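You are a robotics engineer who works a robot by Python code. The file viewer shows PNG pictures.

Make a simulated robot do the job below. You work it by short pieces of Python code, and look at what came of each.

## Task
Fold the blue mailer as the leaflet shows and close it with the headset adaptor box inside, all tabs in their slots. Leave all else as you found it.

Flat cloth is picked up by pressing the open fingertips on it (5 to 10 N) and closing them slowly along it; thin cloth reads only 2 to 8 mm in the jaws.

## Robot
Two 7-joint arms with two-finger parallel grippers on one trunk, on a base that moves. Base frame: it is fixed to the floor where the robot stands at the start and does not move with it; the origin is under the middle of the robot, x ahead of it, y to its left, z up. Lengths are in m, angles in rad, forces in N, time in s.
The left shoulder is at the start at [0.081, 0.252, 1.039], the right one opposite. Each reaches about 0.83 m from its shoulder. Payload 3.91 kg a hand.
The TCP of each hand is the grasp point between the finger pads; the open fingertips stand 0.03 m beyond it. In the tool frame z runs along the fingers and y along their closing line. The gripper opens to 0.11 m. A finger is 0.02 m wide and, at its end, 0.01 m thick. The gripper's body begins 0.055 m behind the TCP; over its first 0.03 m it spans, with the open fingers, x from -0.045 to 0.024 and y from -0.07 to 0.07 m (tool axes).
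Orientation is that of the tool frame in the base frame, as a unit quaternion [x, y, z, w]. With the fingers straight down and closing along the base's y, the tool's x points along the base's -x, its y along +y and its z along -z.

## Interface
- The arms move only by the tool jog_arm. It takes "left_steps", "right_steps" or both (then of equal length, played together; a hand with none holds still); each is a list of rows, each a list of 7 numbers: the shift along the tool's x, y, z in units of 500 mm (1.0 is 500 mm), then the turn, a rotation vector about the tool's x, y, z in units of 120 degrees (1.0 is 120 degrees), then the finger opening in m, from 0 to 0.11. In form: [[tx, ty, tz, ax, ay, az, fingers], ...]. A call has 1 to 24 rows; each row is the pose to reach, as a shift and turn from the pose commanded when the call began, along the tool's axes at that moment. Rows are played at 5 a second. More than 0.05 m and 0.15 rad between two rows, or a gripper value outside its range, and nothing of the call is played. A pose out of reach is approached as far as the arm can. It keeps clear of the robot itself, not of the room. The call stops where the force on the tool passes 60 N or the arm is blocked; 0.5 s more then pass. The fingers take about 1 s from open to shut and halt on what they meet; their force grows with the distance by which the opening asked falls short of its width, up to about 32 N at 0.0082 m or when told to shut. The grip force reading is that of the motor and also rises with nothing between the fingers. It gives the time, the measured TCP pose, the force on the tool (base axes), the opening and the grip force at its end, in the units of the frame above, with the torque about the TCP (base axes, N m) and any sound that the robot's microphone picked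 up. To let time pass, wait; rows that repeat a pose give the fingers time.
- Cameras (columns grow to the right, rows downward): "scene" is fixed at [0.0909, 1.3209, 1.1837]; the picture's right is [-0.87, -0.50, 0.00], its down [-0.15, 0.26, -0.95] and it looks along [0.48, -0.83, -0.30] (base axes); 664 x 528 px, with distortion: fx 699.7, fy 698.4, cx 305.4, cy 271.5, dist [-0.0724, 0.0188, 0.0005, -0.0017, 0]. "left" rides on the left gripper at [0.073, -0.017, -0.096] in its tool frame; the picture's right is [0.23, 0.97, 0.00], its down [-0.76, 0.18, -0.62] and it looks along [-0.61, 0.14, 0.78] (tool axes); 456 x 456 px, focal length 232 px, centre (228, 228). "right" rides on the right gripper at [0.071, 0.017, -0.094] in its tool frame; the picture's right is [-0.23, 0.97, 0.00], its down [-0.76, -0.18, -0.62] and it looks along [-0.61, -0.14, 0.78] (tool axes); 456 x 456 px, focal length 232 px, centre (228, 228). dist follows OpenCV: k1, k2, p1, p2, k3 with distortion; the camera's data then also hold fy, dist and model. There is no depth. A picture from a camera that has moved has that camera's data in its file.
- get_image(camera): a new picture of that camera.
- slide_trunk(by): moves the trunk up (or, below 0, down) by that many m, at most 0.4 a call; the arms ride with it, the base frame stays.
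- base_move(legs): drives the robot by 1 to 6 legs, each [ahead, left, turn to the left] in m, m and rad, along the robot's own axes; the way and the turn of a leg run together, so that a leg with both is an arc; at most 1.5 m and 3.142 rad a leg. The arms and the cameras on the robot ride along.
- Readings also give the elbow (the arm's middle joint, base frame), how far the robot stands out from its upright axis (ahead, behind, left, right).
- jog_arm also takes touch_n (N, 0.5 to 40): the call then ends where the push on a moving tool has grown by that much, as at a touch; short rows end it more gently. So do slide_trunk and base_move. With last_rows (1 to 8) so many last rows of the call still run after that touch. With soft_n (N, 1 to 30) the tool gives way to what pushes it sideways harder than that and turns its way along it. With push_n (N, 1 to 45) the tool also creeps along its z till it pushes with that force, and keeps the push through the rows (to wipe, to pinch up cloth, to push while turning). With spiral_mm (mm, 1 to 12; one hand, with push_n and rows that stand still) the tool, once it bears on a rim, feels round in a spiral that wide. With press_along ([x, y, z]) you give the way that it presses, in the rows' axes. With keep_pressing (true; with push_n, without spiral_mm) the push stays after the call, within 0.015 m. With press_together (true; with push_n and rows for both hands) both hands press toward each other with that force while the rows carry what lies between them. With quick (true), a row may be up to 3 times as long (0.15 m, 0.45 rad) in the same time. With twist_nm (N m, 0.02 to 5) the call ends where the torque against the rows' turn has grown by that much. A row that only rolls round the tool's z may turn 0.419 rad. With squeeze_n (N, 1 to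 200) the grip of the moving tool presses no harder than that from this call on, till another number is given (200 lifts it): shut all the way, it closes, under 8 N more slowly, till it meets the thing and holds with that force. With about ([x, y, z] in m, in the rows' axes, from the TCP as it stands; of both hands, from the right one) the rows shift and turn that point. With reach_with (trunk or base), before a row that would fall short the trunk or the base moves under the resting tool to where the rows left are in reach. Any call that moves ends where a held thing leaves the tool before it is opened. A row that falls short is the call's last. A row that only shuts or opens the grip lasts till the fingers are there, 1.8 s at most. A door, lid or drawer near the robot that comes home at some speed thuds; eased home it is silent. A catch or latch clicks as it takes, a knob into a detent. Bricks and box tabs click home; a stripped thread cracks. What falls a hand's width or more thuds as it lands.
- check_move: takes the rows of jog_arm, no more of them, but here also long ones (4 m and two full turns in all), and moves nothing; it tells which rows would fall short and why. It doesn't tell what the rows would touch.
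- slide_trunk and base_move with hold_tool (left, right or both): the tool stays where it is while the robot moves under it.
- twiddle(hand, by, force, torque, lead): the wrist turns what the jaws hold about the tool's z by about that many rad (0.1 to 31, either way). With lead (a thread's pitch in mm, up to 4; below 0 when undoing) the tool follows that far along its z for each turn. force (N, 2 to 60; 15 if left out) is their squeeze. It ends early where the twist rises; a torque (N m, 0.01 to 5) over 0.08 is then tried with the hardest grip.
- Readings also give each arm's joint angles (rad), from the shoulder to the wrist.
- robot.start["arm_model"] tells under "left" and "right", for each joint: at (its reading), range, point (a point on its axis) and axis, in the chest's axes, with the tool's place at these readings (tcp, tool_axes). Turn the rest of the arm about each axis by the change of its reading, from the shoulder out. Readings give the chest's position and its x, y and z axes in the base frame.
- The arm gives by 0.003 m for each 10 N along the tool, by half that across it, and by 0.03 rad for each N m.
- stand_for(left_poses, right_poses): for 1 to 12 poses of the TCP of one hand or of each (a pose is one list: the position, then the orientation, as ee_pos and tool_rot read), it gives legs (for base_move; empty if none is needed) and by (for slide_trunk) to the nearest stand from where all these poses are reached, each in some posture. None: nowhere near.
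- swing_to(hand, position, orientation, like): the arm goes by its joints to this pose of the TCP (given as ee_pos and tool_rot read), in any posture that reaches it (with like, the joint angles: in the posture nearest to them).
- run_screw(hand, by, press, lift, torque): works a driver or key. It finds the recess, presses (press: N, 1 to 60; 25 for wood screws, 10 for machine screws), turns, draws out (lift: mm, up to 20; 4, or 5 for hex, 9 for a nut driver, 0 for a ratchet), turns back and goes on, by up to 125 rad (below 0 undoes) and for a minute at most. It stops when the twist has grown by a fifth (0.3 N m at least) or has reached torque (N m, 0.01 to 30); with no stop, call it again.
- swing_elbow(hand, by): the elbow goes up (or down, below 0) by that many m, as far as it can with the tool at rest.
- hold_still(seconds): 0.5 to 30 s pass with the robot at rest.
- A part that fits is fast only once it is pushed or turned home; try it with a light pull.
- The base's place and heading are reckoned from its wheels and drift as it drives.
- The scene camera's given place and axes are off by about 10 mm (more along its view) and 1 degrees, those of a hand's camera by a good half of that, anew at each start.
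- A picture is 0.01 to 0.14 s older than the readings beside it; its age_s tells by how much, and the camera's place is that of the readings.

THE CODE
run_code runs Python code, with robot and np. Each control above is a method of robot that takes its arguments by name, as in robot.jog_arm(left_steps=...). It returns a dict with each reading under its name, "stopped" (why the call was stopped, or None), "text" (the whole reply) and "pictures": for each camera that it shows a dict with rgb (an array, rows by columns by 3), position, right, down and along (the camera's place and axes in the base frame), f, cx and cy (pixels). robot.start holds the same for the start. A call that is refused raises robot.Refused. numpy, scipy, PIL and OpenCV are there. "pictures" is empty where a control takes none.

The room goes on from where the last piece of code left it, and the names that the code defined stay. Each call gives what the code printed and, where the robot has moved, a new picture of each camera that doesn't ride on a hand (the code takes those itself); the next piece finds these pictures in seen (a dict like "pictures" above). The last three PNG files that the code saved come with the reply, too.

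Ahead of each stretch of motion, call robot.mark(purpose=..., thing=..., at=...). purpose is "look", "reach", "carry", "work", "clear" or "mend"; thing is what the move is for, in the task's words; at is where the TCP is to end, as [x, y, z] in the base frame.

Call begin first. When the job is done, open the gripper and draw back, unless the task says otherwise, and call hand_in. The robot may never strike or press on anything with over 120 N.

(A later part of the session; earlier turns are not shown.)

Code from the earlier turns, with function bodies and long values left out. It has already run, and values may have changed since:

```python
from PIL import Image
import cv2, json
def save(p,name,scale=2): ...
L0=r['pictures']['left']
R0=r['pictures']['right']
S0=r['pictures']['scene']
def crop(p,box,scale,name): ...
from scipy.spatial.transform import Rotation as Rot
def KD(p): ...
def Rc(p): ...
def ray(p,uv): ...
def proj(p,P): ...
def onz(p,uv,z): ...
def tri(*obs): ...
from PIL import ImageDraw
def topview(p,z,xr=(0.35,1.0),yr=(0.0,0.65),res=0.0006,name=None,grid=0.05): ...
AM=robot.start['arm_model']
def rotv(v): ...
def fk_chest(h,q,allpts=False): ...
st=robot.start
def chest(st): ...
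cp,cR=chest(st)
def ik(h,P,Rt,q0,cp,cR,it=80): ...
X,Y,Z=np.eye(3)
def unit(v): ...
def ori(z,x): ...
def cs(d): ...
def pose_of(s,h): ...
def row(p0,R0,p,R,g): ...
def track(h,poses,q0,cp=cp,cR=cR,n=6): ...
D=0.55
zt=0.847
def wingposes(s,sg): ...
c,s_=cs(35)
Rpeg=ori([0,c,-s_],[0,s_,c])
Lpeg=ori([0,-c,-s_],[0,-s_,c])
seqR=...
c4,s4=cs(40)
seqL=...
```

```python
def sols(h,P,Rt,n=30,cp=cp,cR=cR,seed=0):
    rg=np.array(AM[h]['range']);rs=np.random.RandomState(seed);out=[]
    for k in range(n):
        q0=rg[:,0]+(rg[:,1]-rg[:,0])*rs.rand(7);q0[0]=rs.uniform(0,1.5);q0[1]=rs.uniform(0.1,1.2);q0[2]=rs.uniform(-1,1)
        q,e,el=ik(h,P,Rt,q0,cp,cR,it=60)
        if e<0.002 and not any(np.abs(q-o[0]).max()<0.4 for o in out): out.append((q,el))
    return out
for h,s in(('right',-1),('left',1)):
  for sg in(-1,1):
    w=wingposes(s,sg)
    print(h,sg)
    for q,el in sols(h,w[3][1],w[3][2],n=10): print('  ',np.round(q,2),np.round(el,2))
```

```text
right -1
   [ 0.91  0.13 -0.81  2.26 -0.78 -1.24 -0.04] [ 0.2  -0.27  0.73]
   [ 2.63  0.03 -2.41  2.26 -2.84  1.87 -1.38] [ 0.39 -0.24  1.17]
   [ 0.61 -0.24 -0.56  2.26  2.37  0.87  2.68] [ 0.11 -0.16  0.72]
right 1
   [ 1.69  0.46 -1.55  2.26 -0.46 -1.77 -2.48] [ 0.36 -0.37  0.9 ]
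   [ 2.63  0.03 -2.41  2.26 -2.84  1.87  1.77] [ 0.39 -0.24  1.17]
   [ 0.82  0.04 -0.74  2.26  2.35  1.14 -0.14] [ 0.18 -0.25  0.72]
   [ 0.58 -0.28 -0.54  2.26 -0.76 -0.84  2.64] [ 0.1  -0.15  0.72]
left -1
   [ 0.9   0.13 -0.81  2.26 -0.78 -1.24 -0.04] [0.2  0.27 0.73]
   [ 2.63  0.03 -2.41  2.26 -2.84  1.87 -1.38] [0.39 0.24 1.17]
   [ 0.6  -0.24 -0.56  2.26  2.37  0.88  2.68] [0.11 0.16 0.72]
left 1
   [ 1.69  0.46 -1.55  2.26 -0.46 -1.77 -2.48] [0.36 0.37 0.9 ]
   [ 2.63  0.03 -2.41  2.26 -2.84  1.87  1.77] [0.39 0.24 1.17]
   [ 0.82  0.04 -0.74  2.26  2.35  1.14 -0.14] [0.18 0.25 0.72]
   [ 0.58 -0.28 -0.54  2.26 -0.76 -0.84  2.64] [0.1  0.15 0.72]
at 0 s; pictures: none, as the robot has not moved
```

```python
def show(s,keys=('ee_pos','tool_rot','wrist_force','ft_torque','opening','finger_force','joint angles','elbow'),hands=('left','right')):
    print('t',s.get('time_s'),'stopped:',s.get('stopped'))
    for h in hands:
        print(' ',h,{k:s.get(h+'_'+k) for k in keys})
robot.mark(purpose='reach',thing='blue mailer',at=[0.32,0.47,1.18])
st=robot.slide_trunk(by=0.15)
print(st['text'])
L1=robot.get_image(camera='left')['pictures']['left'];R1=robot.get_image(camera='right')['pictures']['right']
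save(L1,'l.png');save(R1,'r.png')
```

```text
time_s: 2.4
left_ee_pos: [0.3226, 0.4726, 1.1842]
left_tool_rot: [0.001, 1.0, 0.001, 0.0]
left_wrist_force: [-0.1, -0.2, -1.0]
left_ft_torque: [0.02, 0.03, -0.03]
left_opening: 0.11
left_finger_force: 0.1
left_joint angles: [0.74, 1.913, -0.024, 2.004, 2.021, -1.756, 0.403]
left_elbow: [0.034, 0.5661, 1.303]
right_ee_pos: [0.4242, 0.0836, 1.2465]
right_tool_rot: [0.0, 1.0, 0.0, 0.0]
right_wrist_force: [0.6, -0.2, 0.7]
right_ft_torque: [-0.05, -0.02, -0.02]
right_opening: 0.11
right_finger_force: 0.0
right_joint angles: [2.269, -0.11, -1.203, 1.206, -1.358, 1.986, -1.719]
right_elbow: [0.3527, -0.1885, 1.3087]
trunk travel left (down, up): [-0.45, 0.064]
robot x, y, heading: [0.0016, 0.0015, 0.003]
stands out: [0.471, 0.28, 0.641, 0.312]
chest position: [0.0288, 0.0004, 1.1975]
chest axes: [[0.9343, -0.0001, -0.3566], [0.0, 1.0, -0.0002], [0.3566, 0.0002, 0.9343]]
at 2 s; pictures: scene, l.png, r.png
```

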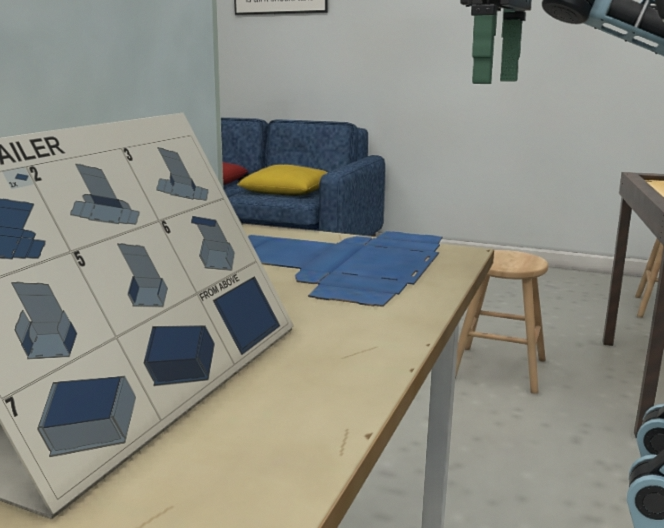

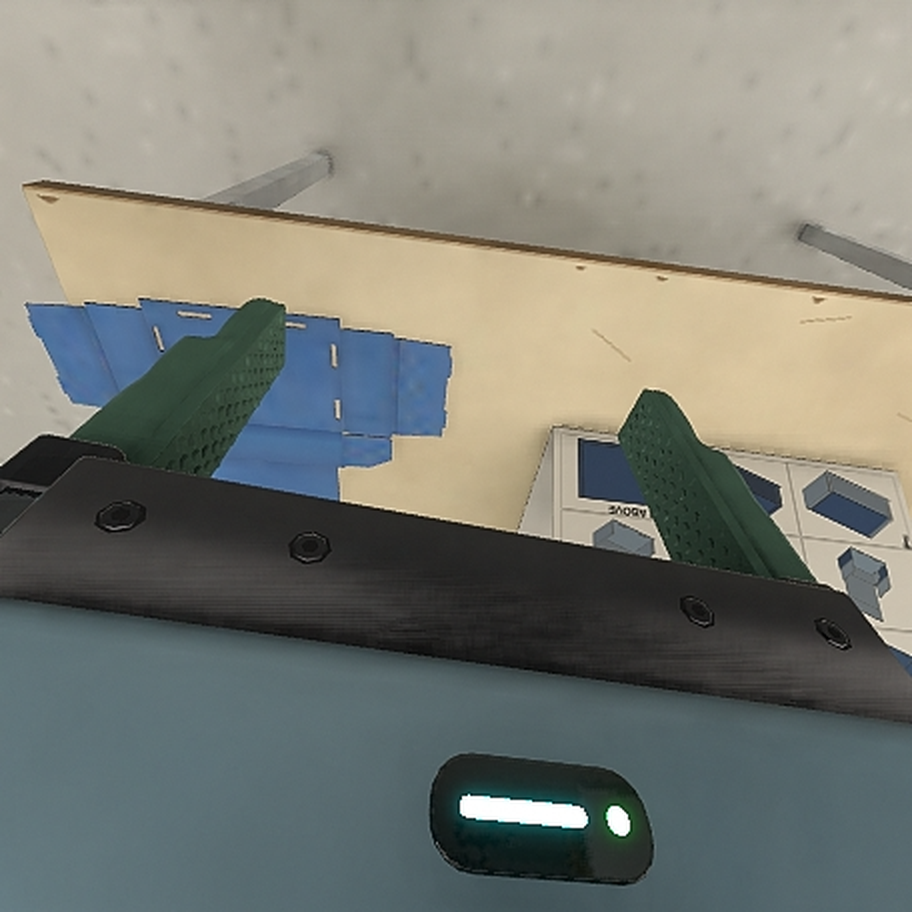

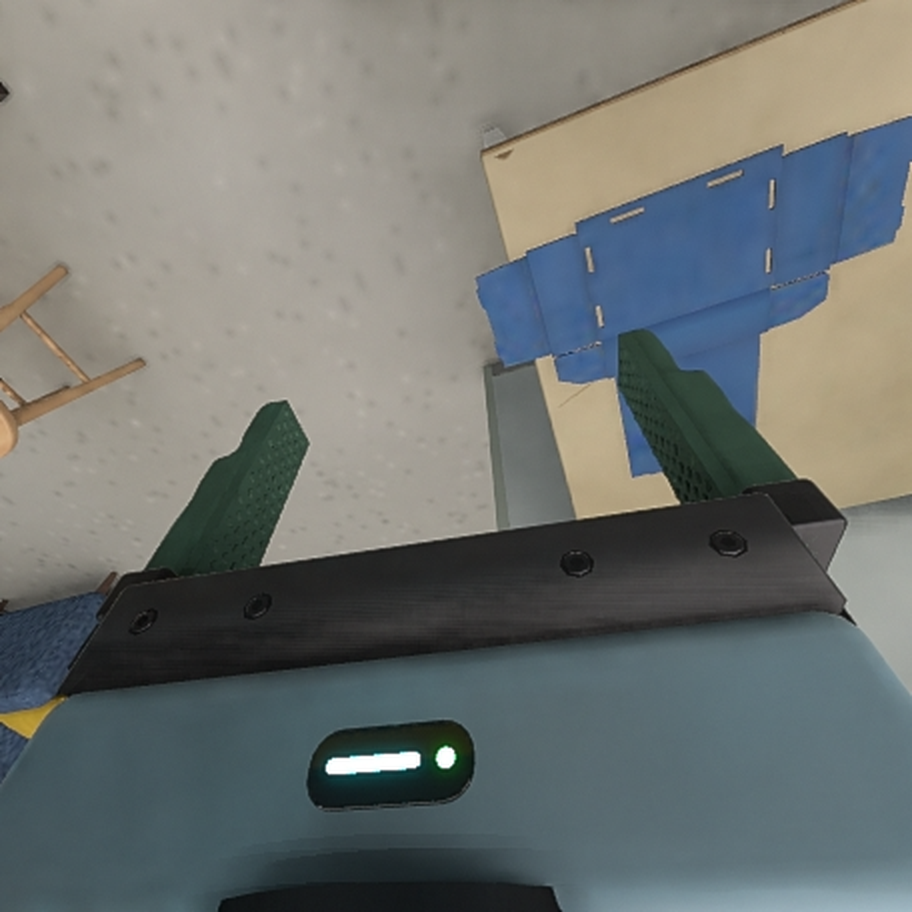

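```python
S1=seen['scene']
topview(R1,0.847,name='a.png',xr=(0.3,1.05),yr=(0.0,0.9),res=0.0007);topview(L1,0.847,name='b.png',xr=(0.2,0.8),yr=(0.0,1.4),res=0.001)
crop(S1,(560,130,664,360),5,'c.png')
```

```text
at 2 s; pictures: a.png, b.png, c.png
```

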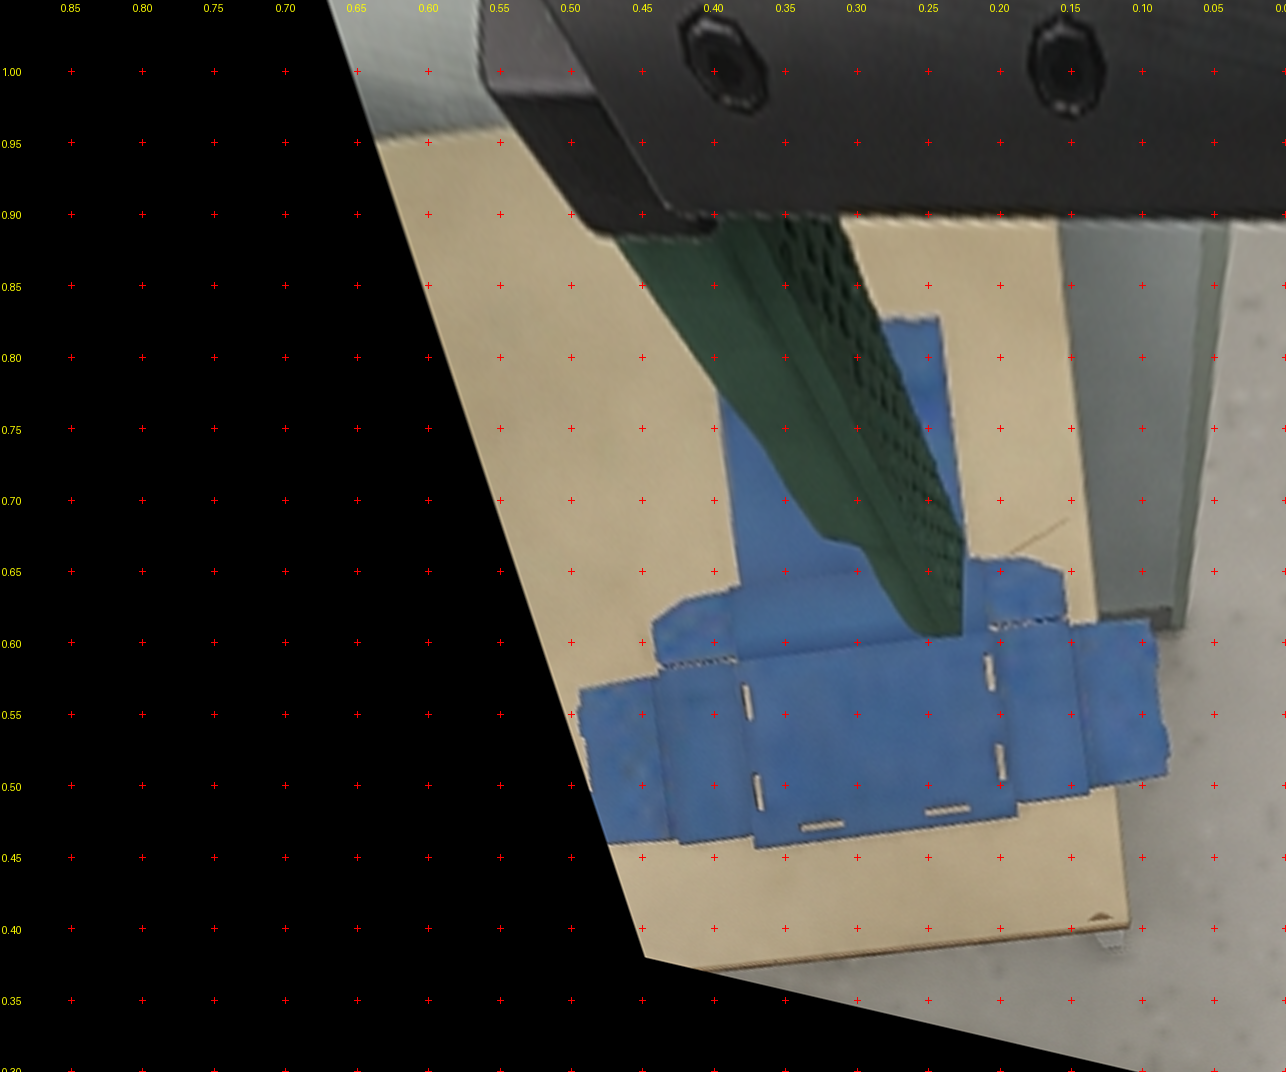

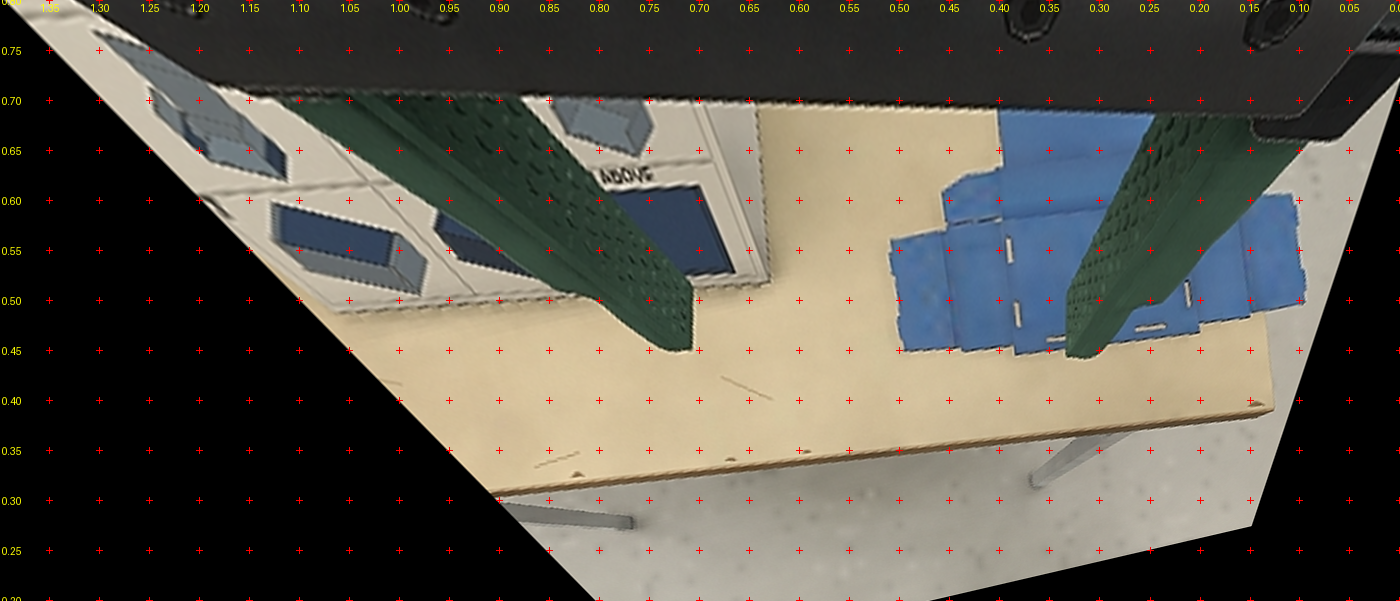

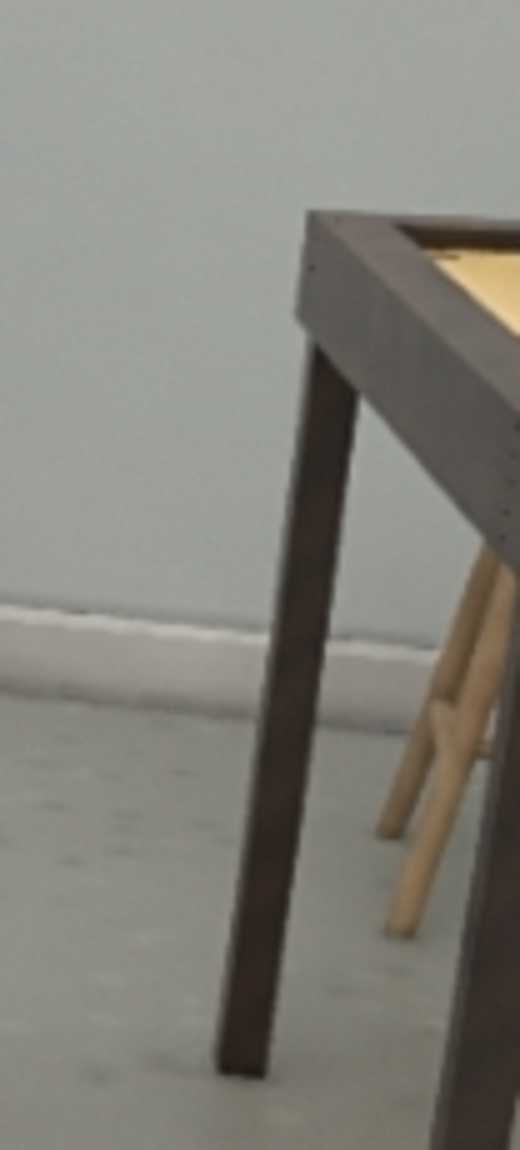

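```python
def zoom(p,box,scale,name=None,pts=None,step=10,gain=1.0,lines=None):
    a=p['rgb'] if isinstance(p,dict) else p
    a=np.clip(a.astype(float)*gain,0,255).astype(np.uint8)
    im=Image.fromarray(a).crop(box); im=im.resize((int(im.width*scale),int(im.height*scale)),Image.BICUBIC); d=ImageDraw.Draw(im)
    f=lambda u,v:((u+0.5-box[0])*scale,(v+0.5-box[1])*scale)
    for u in range(int(np.ceil(box[0]/step))*step,box[2],step):
        x,_=f(u,0);d.line([(x,0),(x,6)],fill=(255,255,0));d.text((x+2,6),str(u),fill=(255,255,0))
    for v in range(int(np.ceil(box[1]/step))*step,box[3],step):
        _,y=f(0,v);d.line([(0,y),(6,y)],fill=(255,255,0));d.text((8,y-5),str(v),fill=(255,255,0))
    if pts is not None:
        for u,v in pts:
            x,y=f(u,v);d.ellipse([x-2,y-2,x+2,y+2],outline=(255,0,0))
    if lines is not None:
        for ln in lines: d.line([f(u,v) for u,v in ln],fill=(255,0,0))
    if name: im.save(name)
    return im
def tile(ims,name,cols=2):
    w=max(i.width for i in ims);h=max(i.height for i in ims);rows=(len(ims)+cols-1)//cols
    o=Image.new('RGB',(w*cols,h*rows))
    for k,i in enumerate(ims):o.paste(i,((k%cols)*w,(k//cols)*h))
    o.save(name)
def fingerpts(s,h):
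    p,R=pose_of(s,h);g=s[h+'_opening']/2
    return [p+R@np.array([x,y,0.03]) for y in(-g,g) for x in(0.01,-0.01)]
pl=proj(L0,fingerpts(robot.start,'left'));pr=proj(R0,fingerpts(robot.start,'right'));print(pl,pr)
tile([zoom(L0,(90,135,160,205),9,pts=pl,gain=1.6),zoom(L0,(295,180,365,250),9,pts=pl,gain=1.6),zoom(R0,(100,185,170,255),9,pts=pr,gain=1.4),zoom(R0,(290,150,360,220),9,pts=pr,gain=1.4)],'a.png')
```

```text
[[139.4902 162.3138]
 [139.6623 192.4531]
 [317.708  199.8576]
 [304.2777 224.1782]] [[139.2627 199.4631]
 [152.9367 224.3182]
 [322.0177 160.5244]
 [321.4247 191.5087]]
at 2 s; pictures: a.png
```

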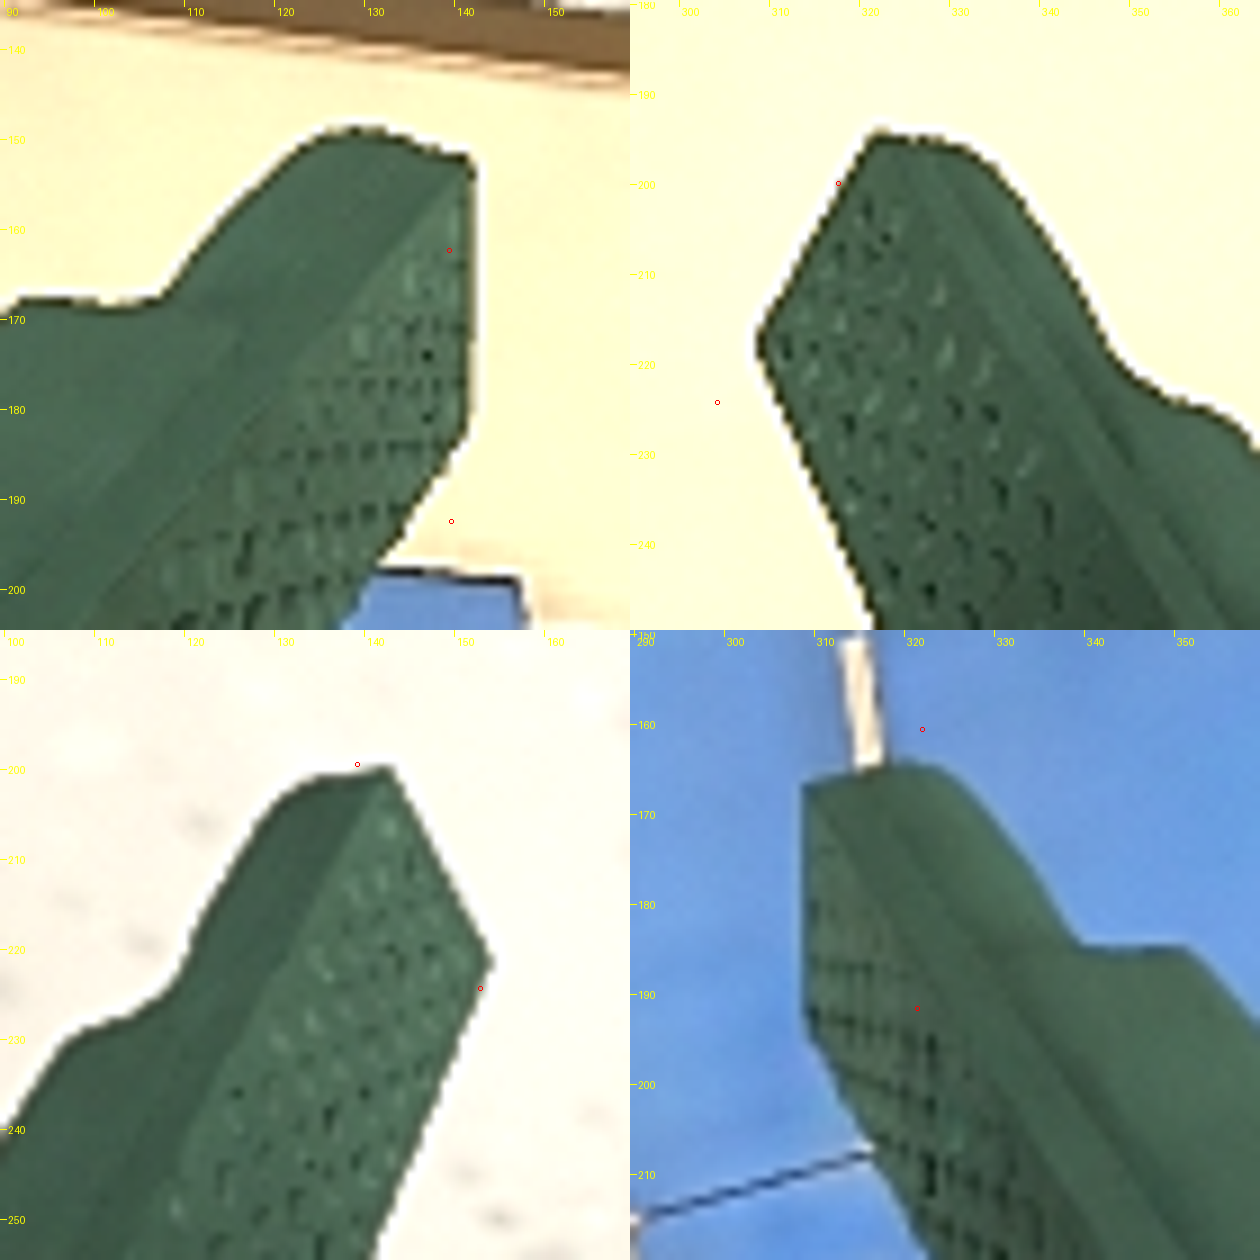

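```python
cp,cR=chest(st)
def seqs(D_):
    global D;D=D_
    sR=[('peg0',np.array([D+0.175,-0.09,zt+0.005]),Rpeg),('peg90',np.array([D+0.1,-0.09,zt+0.1]),Rpeg),('ear',np.array([D+0.06,-0.12,zt+0.045]),Rpeg),('hold',np.array([D+0.02,-0.05,zt+0.025]),Rpeg)]
    sL=[('hold0',np.array([D+0.11,0.1,zt+0.025]),ori([s4,0,-c4],-X)),('hold1',np.array([D,0,zt+0.025]),ori([s4,0,-c4],-X)),('ear0',np.array([D+0.11,0.15,zt+0.045]),Lpeg),('ear',np.array([D+0.06,0.12,zt+0.045]),Lpeg)]
    return sR,sL
for D_ in (0.47,):
    sR,sL=seqs(D_)
    for h,s,sq in(('right',-1,sR),('left',1,sL)):
        so=sols(h,sq[0][1],sq[0][2],n=12,cp=cp,cR=cR)
        for q,el in so:
            if q[1]>1.6 or q[0]>2.2: continue
            print(h,D_,'from',np.round(q,2))
            track(h,sq+wingposes(s,-1),q,cp,cR)
```

```text
right 0.47 from [ 1.47  0.14 -1.01  0.37 -1.18  1.28 -1.69]
peg0     [ 1.49  0.15 -1.12  0.37 -1.07  1.26 -1.7 ] err 0.000 elbow [ 0.35 -0.28  1.06]
peg90    [ 1.47  0.59 -1.2   1.34 -1.12  1.03 -1.15] err 0.000 elbow [ 0.31 -0.41  1.07]
ear      [ 1.32  0.7  -1.19  1.45 -1.14  0.97 -1.22] err 0.000 elbow [ 0.28 -0.45  1.04]
hold     [ 1.27  0.63 -1.24  1.59 -1.31  0.82 -1.03] err 0.000 elbow [ 0.28 -0.43  1.02]
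w0_0     [-0.07 -0.18 -0.1   1.98 -2.44 -0.02 -2.48] err 0.028 elbow [-0.06 -0.19  0.88]
w45_0    [-0.09 -0.35 -0.12  2.15 -2.84  0.16 -2.98] err 0.011 elbow [-0.06 -0.13  0.9 ]
w90_0    [-0.13 -0.38 -0.28  2.18 -2.84  0.24 -2.98] err 0.278 elbow [-0.07 -0.12  0.91]
w90_45   [ 0.12 -0.01 -0.68  2.49 -2.84  1.05 -2.98] err 0.496 elbow [-0.01 -0.23  0.86]
w90_90   [ 1.94 -0.24 -2.55  1.99 -2.84  1.99 -1.91] err 0.482 elbow [ 0.37 -0.15  1.17]
w90_125  [ 1.89 -0.24 -2.55  1.95 -2.84  1.99 -2.51] err 0.077 elbow [ 0.37 -0.16  1.15]
w90_160  [ 1.89 -0.26 -2.55  1.95 -2.84  1.99 -2.98] err 0.119 elbow [ 0.36 -0.15  1.15]
right 0.47 from [ 1.71  0.1  -2.5   0.37 -2.77 -1.18  1.2 ]
peg0     [ 1.71  0.1  -2.5   0.37 -2.77 -1.18  1.2 ] err 0.000 elbow [ 0.37 -0.27  1.09]
peg90    [ 2.2   0.38 -2.55  1.34 -2.73 -0.76  1.11] err 0.001 elbow [ 0.36 -0.36  1.25]
ear      [ 2.12  0.49 -2.55  1.45 -2.74 -0.68  0.96] err 0.002 elbow [ 0.35 -0.39  1.22]
hold     [ 2.1   0.38 -2.54  1.59 -2.49 -0.49  0.76] err 0.002 elbow [ 0.36 -0.36  1.22]
w0_0     [-0.07 -0.18 -0.1   1.98 -2.44 -0.02 -2.48] err 0.037 elbow [-0.06 -0.19  0.88]
w45_0    [-0.09 -0.35 -0.12  2.15 -2.84  0.16 -2.98] err 0.011 elbow [-0.06 -0.13  0.9 ]
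w90_0    [-0.13 -0.38 -0.28  2.18 -2.84  0.24 -2.98] err 0.278 elbow [-0.07 -0.12  0.91]
w90_45   [ 0.12 -0.01 -0.68  2.49 -2.84  1.05 -2.98] err 0.496 elbow [-0.01 -0.23  0.86]
w90_90   [ 1.94 -0.24 -2.55  1.99 -2.84  1.99 -1.91] err 0.482 elbow [ 0.37 -0.15  1.17]
w90_125  [ 1.89 -0.24 -2.55  1.95 -2.84  1.99 -2.51] err 0.077 elbow [ 0.37 -0.16  1.15]
w90_160  [ 1.89 -0.26 -2.55  1.95 -2.84  1.99 -2.98] err 0.119 elbow [ 0.36 -0.15  1.15]
right 0.47 from [ 1.4   0.05 -0.34  0.37  1.3  -1.4   1.46]
peg0     [ 1.41  0.08 -0.51  0.37  1.47 -1.37  1.47] err 0.000 elbow [ 0.35 -0.26  1.05]
peg90    [ 1.23  0.46 -0.75  1.34  1.67 -1.29  2.07] err 0.000 elbow [ 0.3  -0.38  1.01]
ear      [ 1.1   0.59 -0.8   1.45  1.73 -1.19  1.99] err 0.000 elbow [ 0.26 -0.42  0.99]
hold     [ 1.03  0.52 -0.87  1.59  1.58 -1.06  2.15] err 0.000 elbow [ 0.25 -0.4   0.97]
w0_0     [-0.07 -0.2  -0.08  1.98 -0.45  0.02  1.8 ] err 0.000 elbow [-0.06 -0.18  0.88]
w45_0    [-0.03 -0.07 -0.28  2.15 -0.95 -0.29  1.54] err 0.000 elbow [-0.05 -0.22  0.87]
w90_0    [ 0.26  0.23 -0.76  2.14 -1.17 -0.86  1.12] err 0.000 elbow [ 0.04 -0.31  0.86]
w90_45   [ 0.4   0.27 -0.93  2.07 -1.19 -1.02  0.44] err 0.000 elbow [ 0.08 -0.32  0.86]
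w90_90   [ 0.43  0.27 -0.99  1.98 -1.24 -1.06 -0.24] err 0.000 elbow [ 0.09 -0.32  0.87]
w90_125  [ 0.42  0.29 -0.99  1.93 -1.28 -1.04 -0.77] err 0.000 elbow [ 0.08 -0.32  0.87]
w90_160  [ 0.41  0.34 -0.98  1.92 -1.29 -1.03 -1.32] err 0.000 elbow [ 0.08 -0.34  0.87]
right 0.47 from [ 1.39 -0.03  0.14  0.37  0.82 -1.49  1.42]
peg0     [ 1.4   0.04 -0.26  0.37  1.22 -1.42  1.46] err 0.000 elbow [ 0.35 -0.26  1.04]
peg90    [ 1.21  0.43 -0.69  1.34  1.63 -1.32  2.08] err 0.000 elbow [ 0.29 -0.37  1.  ]
ear      [ 1.09  0.58 -0.78  1.45  1.72 -1.2   2.  ] err 0.000 elbow [ 0.26 -0.42  0.99]
hold     [ 1.03  0.52 -0.87  1.59  1.58 -1.06  2.15] err 0.000 elbow [ 0.25 -0.4   0.97]
w0_0     [-0.07 -0.2  -0.08  1.98 -0.45  0.02  1.8 ] err 0.000 elbow [-0.06 -0.18  0.88]
w45_0    [-0.03 -0.07 -0.28  2.15 -0.95 -0.29  1.54] err 0.000 elbow [-0.05 -0.22  0.87]
w90_0    [ 0.26  0.23 -0.76  2.14 -1.17 -0.86  1.12] err 0.000 elbow [ 0.04 -0.31  0.86]
w90_45   [ 0.4   0.27 -0.93  2.07 -1.19 -1.02  0.44] err 0.000 elbow [ 0.08 -0.32  0.86]
w90_90   [ 0.43  0.27 -0.99  1.98 -1.24 -1.06 -0.24] err 0.000 elbow [ 0.09 -0.32  0.87]
w90_125  [ 0.42  0.29 -0.99  1.93 -1.28 -1.04 -0.77] err 0.000 elbow [ 0.08 -0.32  0.87]
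w90_160  [ 0.41  0.34 -0.98  1.92 -1.29 -1.03 -1.32] err 0.000 elbow [ 0.08 -0.34  0.87]
right 0.47 from [ 1.42  0.09 -0.57  0.37 -1.61  1.36 -1.67]
peg0     [ 1.47  0.14 -0.97  0.37 -1.22  1.29 -1.68] err 0.000 elbow [ 0.35 -0.27  1.06]
peg90    [ 1.43  0.58 -1.14  1.34 -1.17  1.06 -1.13] err 0.000 elbow [ 0.31 -0.41  1.06]
ear      [ 1.31  0.7  -1.17  1.45 -1.15  0.98 -1.22] err 0.000 elbow [ 0.27 -0.44  1.04]
hold     [ 1.26  0.63 -1.23  1.59 -1.32  0.83 -1.03] err 0.000 elbow [ 0.28 -0.43  1.02]
w0_0     [-0.07 -0.18 -0.1   1.98 -2.44 -0.02 -2.48] err 0.028 elbow [-0.06 -0.19  0.88]
w45_0    [-0.09 -0.35 -0.12  2.15 -2.84  0.16 -2.98] err 0.011 elbow [-0.06 -0.13  0.9 ]
w90_0    [-0.13 -0.38 -0.28  2.18 -2.84  0.24 -2.98] err 0.278 elbow [-0.07 -0.12  0.91]
w90_45   [ 0.12 -0.01 -0.68  2.49 -2.84  1.05 -2.98] err 0.496 elbow [-0.01 -0.23  0.86]
w90_90   [ 1.94 -0.24 -2.55  1.99 -2.84  1.99 -1.91] err 0.482 elbow [ 0.37 -0.15  1.17]
w90_125  [ 1.89 -0.24 -2.55  1.95 -2.84  1.99 -2.51] err 0.077 elbow [ 0.37 -0.16  1.15]
w90_160  [ 1.89 -0.26 -2.55  1.95 -2.84  1.99 -2.98] err 0.119 elbow [ 0.36 -0.15  1.15]
left 0.47 from [ 0.87  0.13 -0.62  1.69 -0.01 -1.45  0.63]
hold0    [ 1.02  0.29 -0.86  1.69  0.15 -1.44  0.87] err 0.000 elbow [0.26 0.33 0.94]
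hold1    [ 1.03  0.18 -1.17  1.87  0.04 -1.69  1.18] err 0.000 elbow [0.26 0.28 0.94]
ear0     [ 1.17  0.47 -0.67  1.16  1.69 -1.35  1.84] err 0.000 elbow [0.28 0.39 1.  ]
ear      [ 1.09  0.58 -0.77  1.45  1.71 -1.2   2.  ] err 0.000 elbow [0.26 0.42 0.99]
w0_0     [-0.07 -0.2  -0.08  1.98 -0.44  0.02  1.8 ] err 0.000 elbow [-0.06  0.18  0.88]
w45_0    [-0.03 -0.08 -0.29  2.15 -0.96 -0.29  1.54] err 0.000 elbow [-0.05  0.22  0.87]
w90_0    [ 0.26  0.22 -0.76  2.14 -1.17 -0.86  1.12] err 0.000 elbow [0.04 0.31 0.86]
w90_45   [ 0.4   0.27 -0.93  2.06 -1.19 -1.03  0.44] err 0.000 elbow [0.08 0.32 0.86]
w90_90   [ 0.43  0.27 -0.99  1.98 -1.24 -1.06 -0.24] err 0.000 elbow [0.09 0.32 0.86]
w90_125  [ 0.42  0.29 -0.99  1.93 -1.28 -1.04 -0.77] err 0.000 elbow [0.08 0.32 0.87]
w90_160  [ 0.41  0.34 -0.98  1.92 -1.29 -1.03 -1.32] err 0.000 elbow [0.08 0.34 0.87]
left 0.47 from [ 1.72  0.45 -1.81  1.69 -2.55  1.16 -1.58]
hold0    [ 1.77  0.44 -1.88  1.69 -2.53  1.13 -1.53] err 0.000 elbow [0.36 0.37 1.13]
hold1    [ 1.85  0.16 -2.03  1.87 -2.5   1.38 -1.14] err 0.000 elbow [0.38 0.28 1.15]
ear0     [ 1.41  0.63 -1.22  1.17 -1.01  1.09 -1.4 ] err 0.000 elbow [0.3  0.42 1.06]
ear      [ 1.33  0.71 -1.21  1.45 -1.12  0.96 -1.23] err 0.000 elbow [0.28 0.45 1.05]
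w0_0     [-0.07 -0.18 -0.1   1.98 -2.44 -0.02 -2.48] err 0.029 elbow [-0.06  0.19  0.88]
w45_0    [-0.09 -0.35 -0.12  2.15 -2.84  0.16 -2.98] err 0.012 elbow [-0.06  0.13  0.9 ]
w90_0    [-0.13 -0.38 -0.28  2.18 -2.84  0.24 -2.98] err 0.279 elbow [-0.07  0.12  0.91]
w90_45   [ 0.12 -0.01 -0.68  2.49 -2.84  1.05 -2.98] err 0.496 elbow [-0.01  0.23  0.86]
w90_90   [ 1.94 -0.25 -2.55  1.99 -2.84  1.99 -1.92] err 0.480 elbow [0.37 0.16 1.17]
w90_125  [ 1.89 -0.24 -2.55  1.94 -2.84  1.99 -2.51] err 0.077 elbow [0.37 0.16 1.15]
w90_160  [ 1.89 -0.26 -2.55  1.95 -2.84  1.99 -2.98] err 0.119 elbow [0.36 0.15 1.15]
at 2 s; pictures: none, as the robot has not moved
```

```python
views=[]   # (name, picture, state, stance)
def keep(name,p,s,cam,stance): views.append(dict(name=name,p=p,s={k:v for k,v in s.items() if k!='pictures'},cam=cam,stance=stance))
keep('L0',L0,robot.start,'left',0);keep('R0',R0,robot.start,'right',0);keep('L1',L1,st,'left',0);keep('R1',R1,st,'right',0);keep('S0',S0,robot.start,'scene',0)
robot.mark(purpose='reach',thing='blue mailer',at=[0.19,0.64,1.18])
st=robot.base_move(legs=[[-0.082,0.138,0.099]])
print(st['text'])
L2=robot.get_image(camera='left')['pictures']['left'];R2=robot.get_image(camera='right')['pictures']['right']
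keep('L2',L2,st,'left',1);keep('R2',R2,st,'right',1)
save(L2,'l.png');save(R2,'r.png')
```

```text
time_s: 4.4
left_ee_pos: [0.1837, 0.6274, 1.1838]
left_tool_rot: [-0.051, 0.999, 0.001, 0.001]
left_wrist_force: [0.0, -0.6, 0.7]
left_ft_torque: [0.0, 0.03, 0.03]
left_opening: 0.11
left_finger_force: 0.0
left_joint angles: [0.742, 1.913, -0.024, 2.004, 2.021, -1.756, 0.403]
left_elbow: [-0.1111, 0.691, 1.3034]
right_ee_pos: [0.3257, 0.2513, 1.2479]
right_tool_rot: [-0.052, 0.999, 0.001, 0.001]
right_wrist_force: [-0.1, -0.5, -0.2]
right_ft_torque: [0.01, 0.01, -0.02]
right_opening: 0.11
right_finger_force: 0.0
right_joint angles: [2.271, -0.11, -1.203, 1.206, -1.358, 1.986, -1.719]
right_elbow: [0.2846, -0.0262, 1.3086]
trunk travel left (down, up): [-0.448, 0.066]
robot x, y, heading: [-0.0907, 0.1233, 0.104]
stands out: [0.471, 0.28, 0.639, 0.314]
chest position: [-0.0596, 0.1275, 1.1969]
chest axes: [[0.9293, 0.0956, -0.3568], [-0.102, 0.9948, 0.0009], [0.355, 0.0355, 0.9342]]
at 4 s; pictures: scene, l.png, r.png
```

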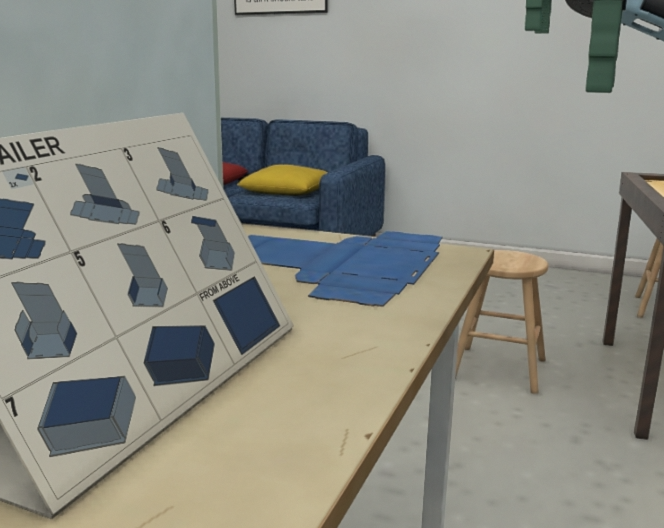

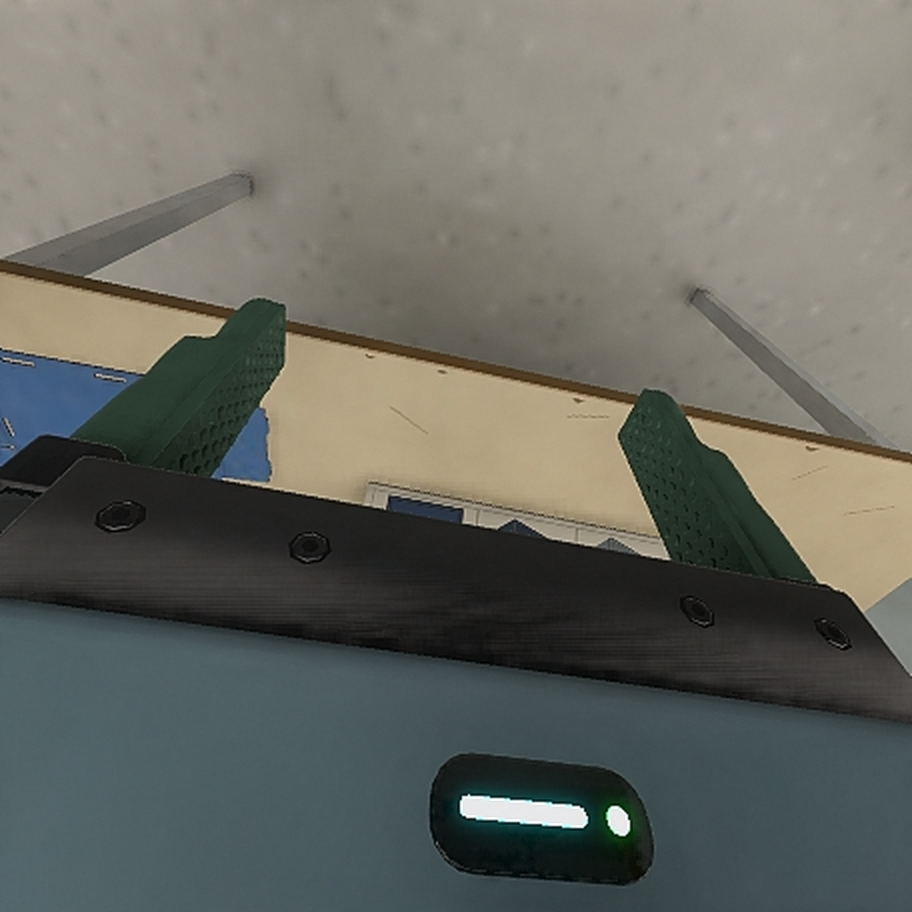

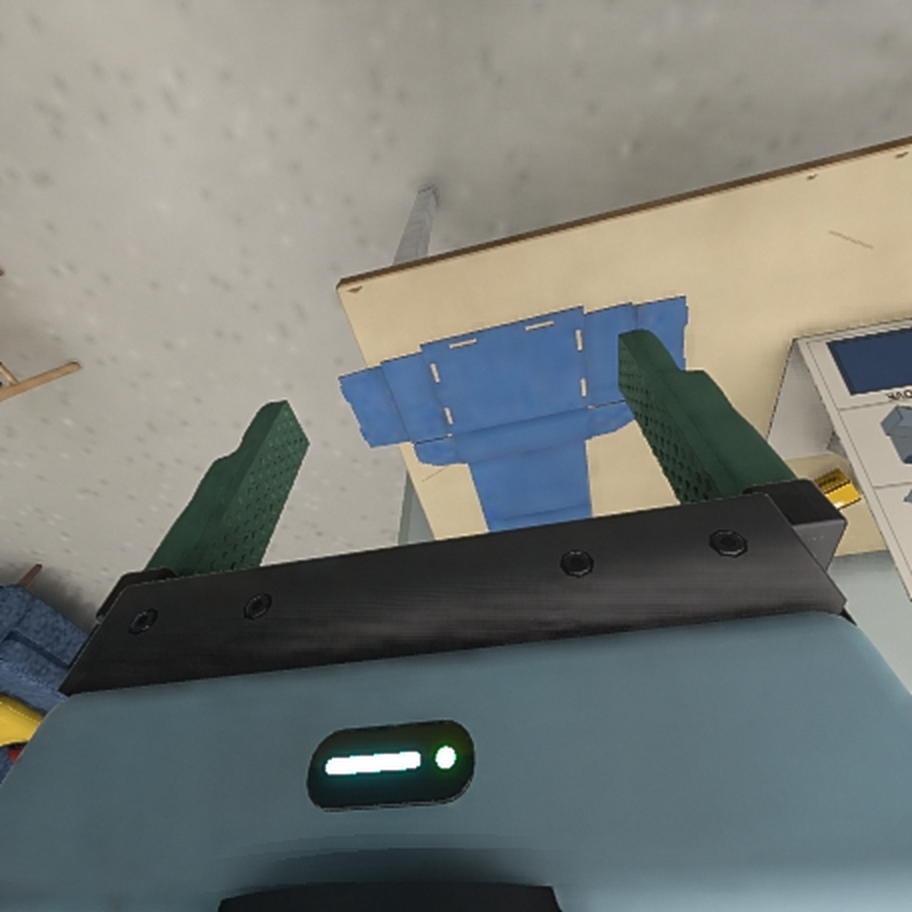

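```python
zoom(R2,(360,150,456,310),7,'a.png')
topview(R2,0.847,name='b.png',xr=(0.3,1.05),yr=(0.0,1.0),res=0.0008)
print(onz(R2,(418,245),0.87),onz(R2,(410,238),0.847))
```

```text
[0.7538 0.7286 0.87  ] [0.7467 0.7185 0.847 ]
at 4 s; pictures: a.png, b.png
```

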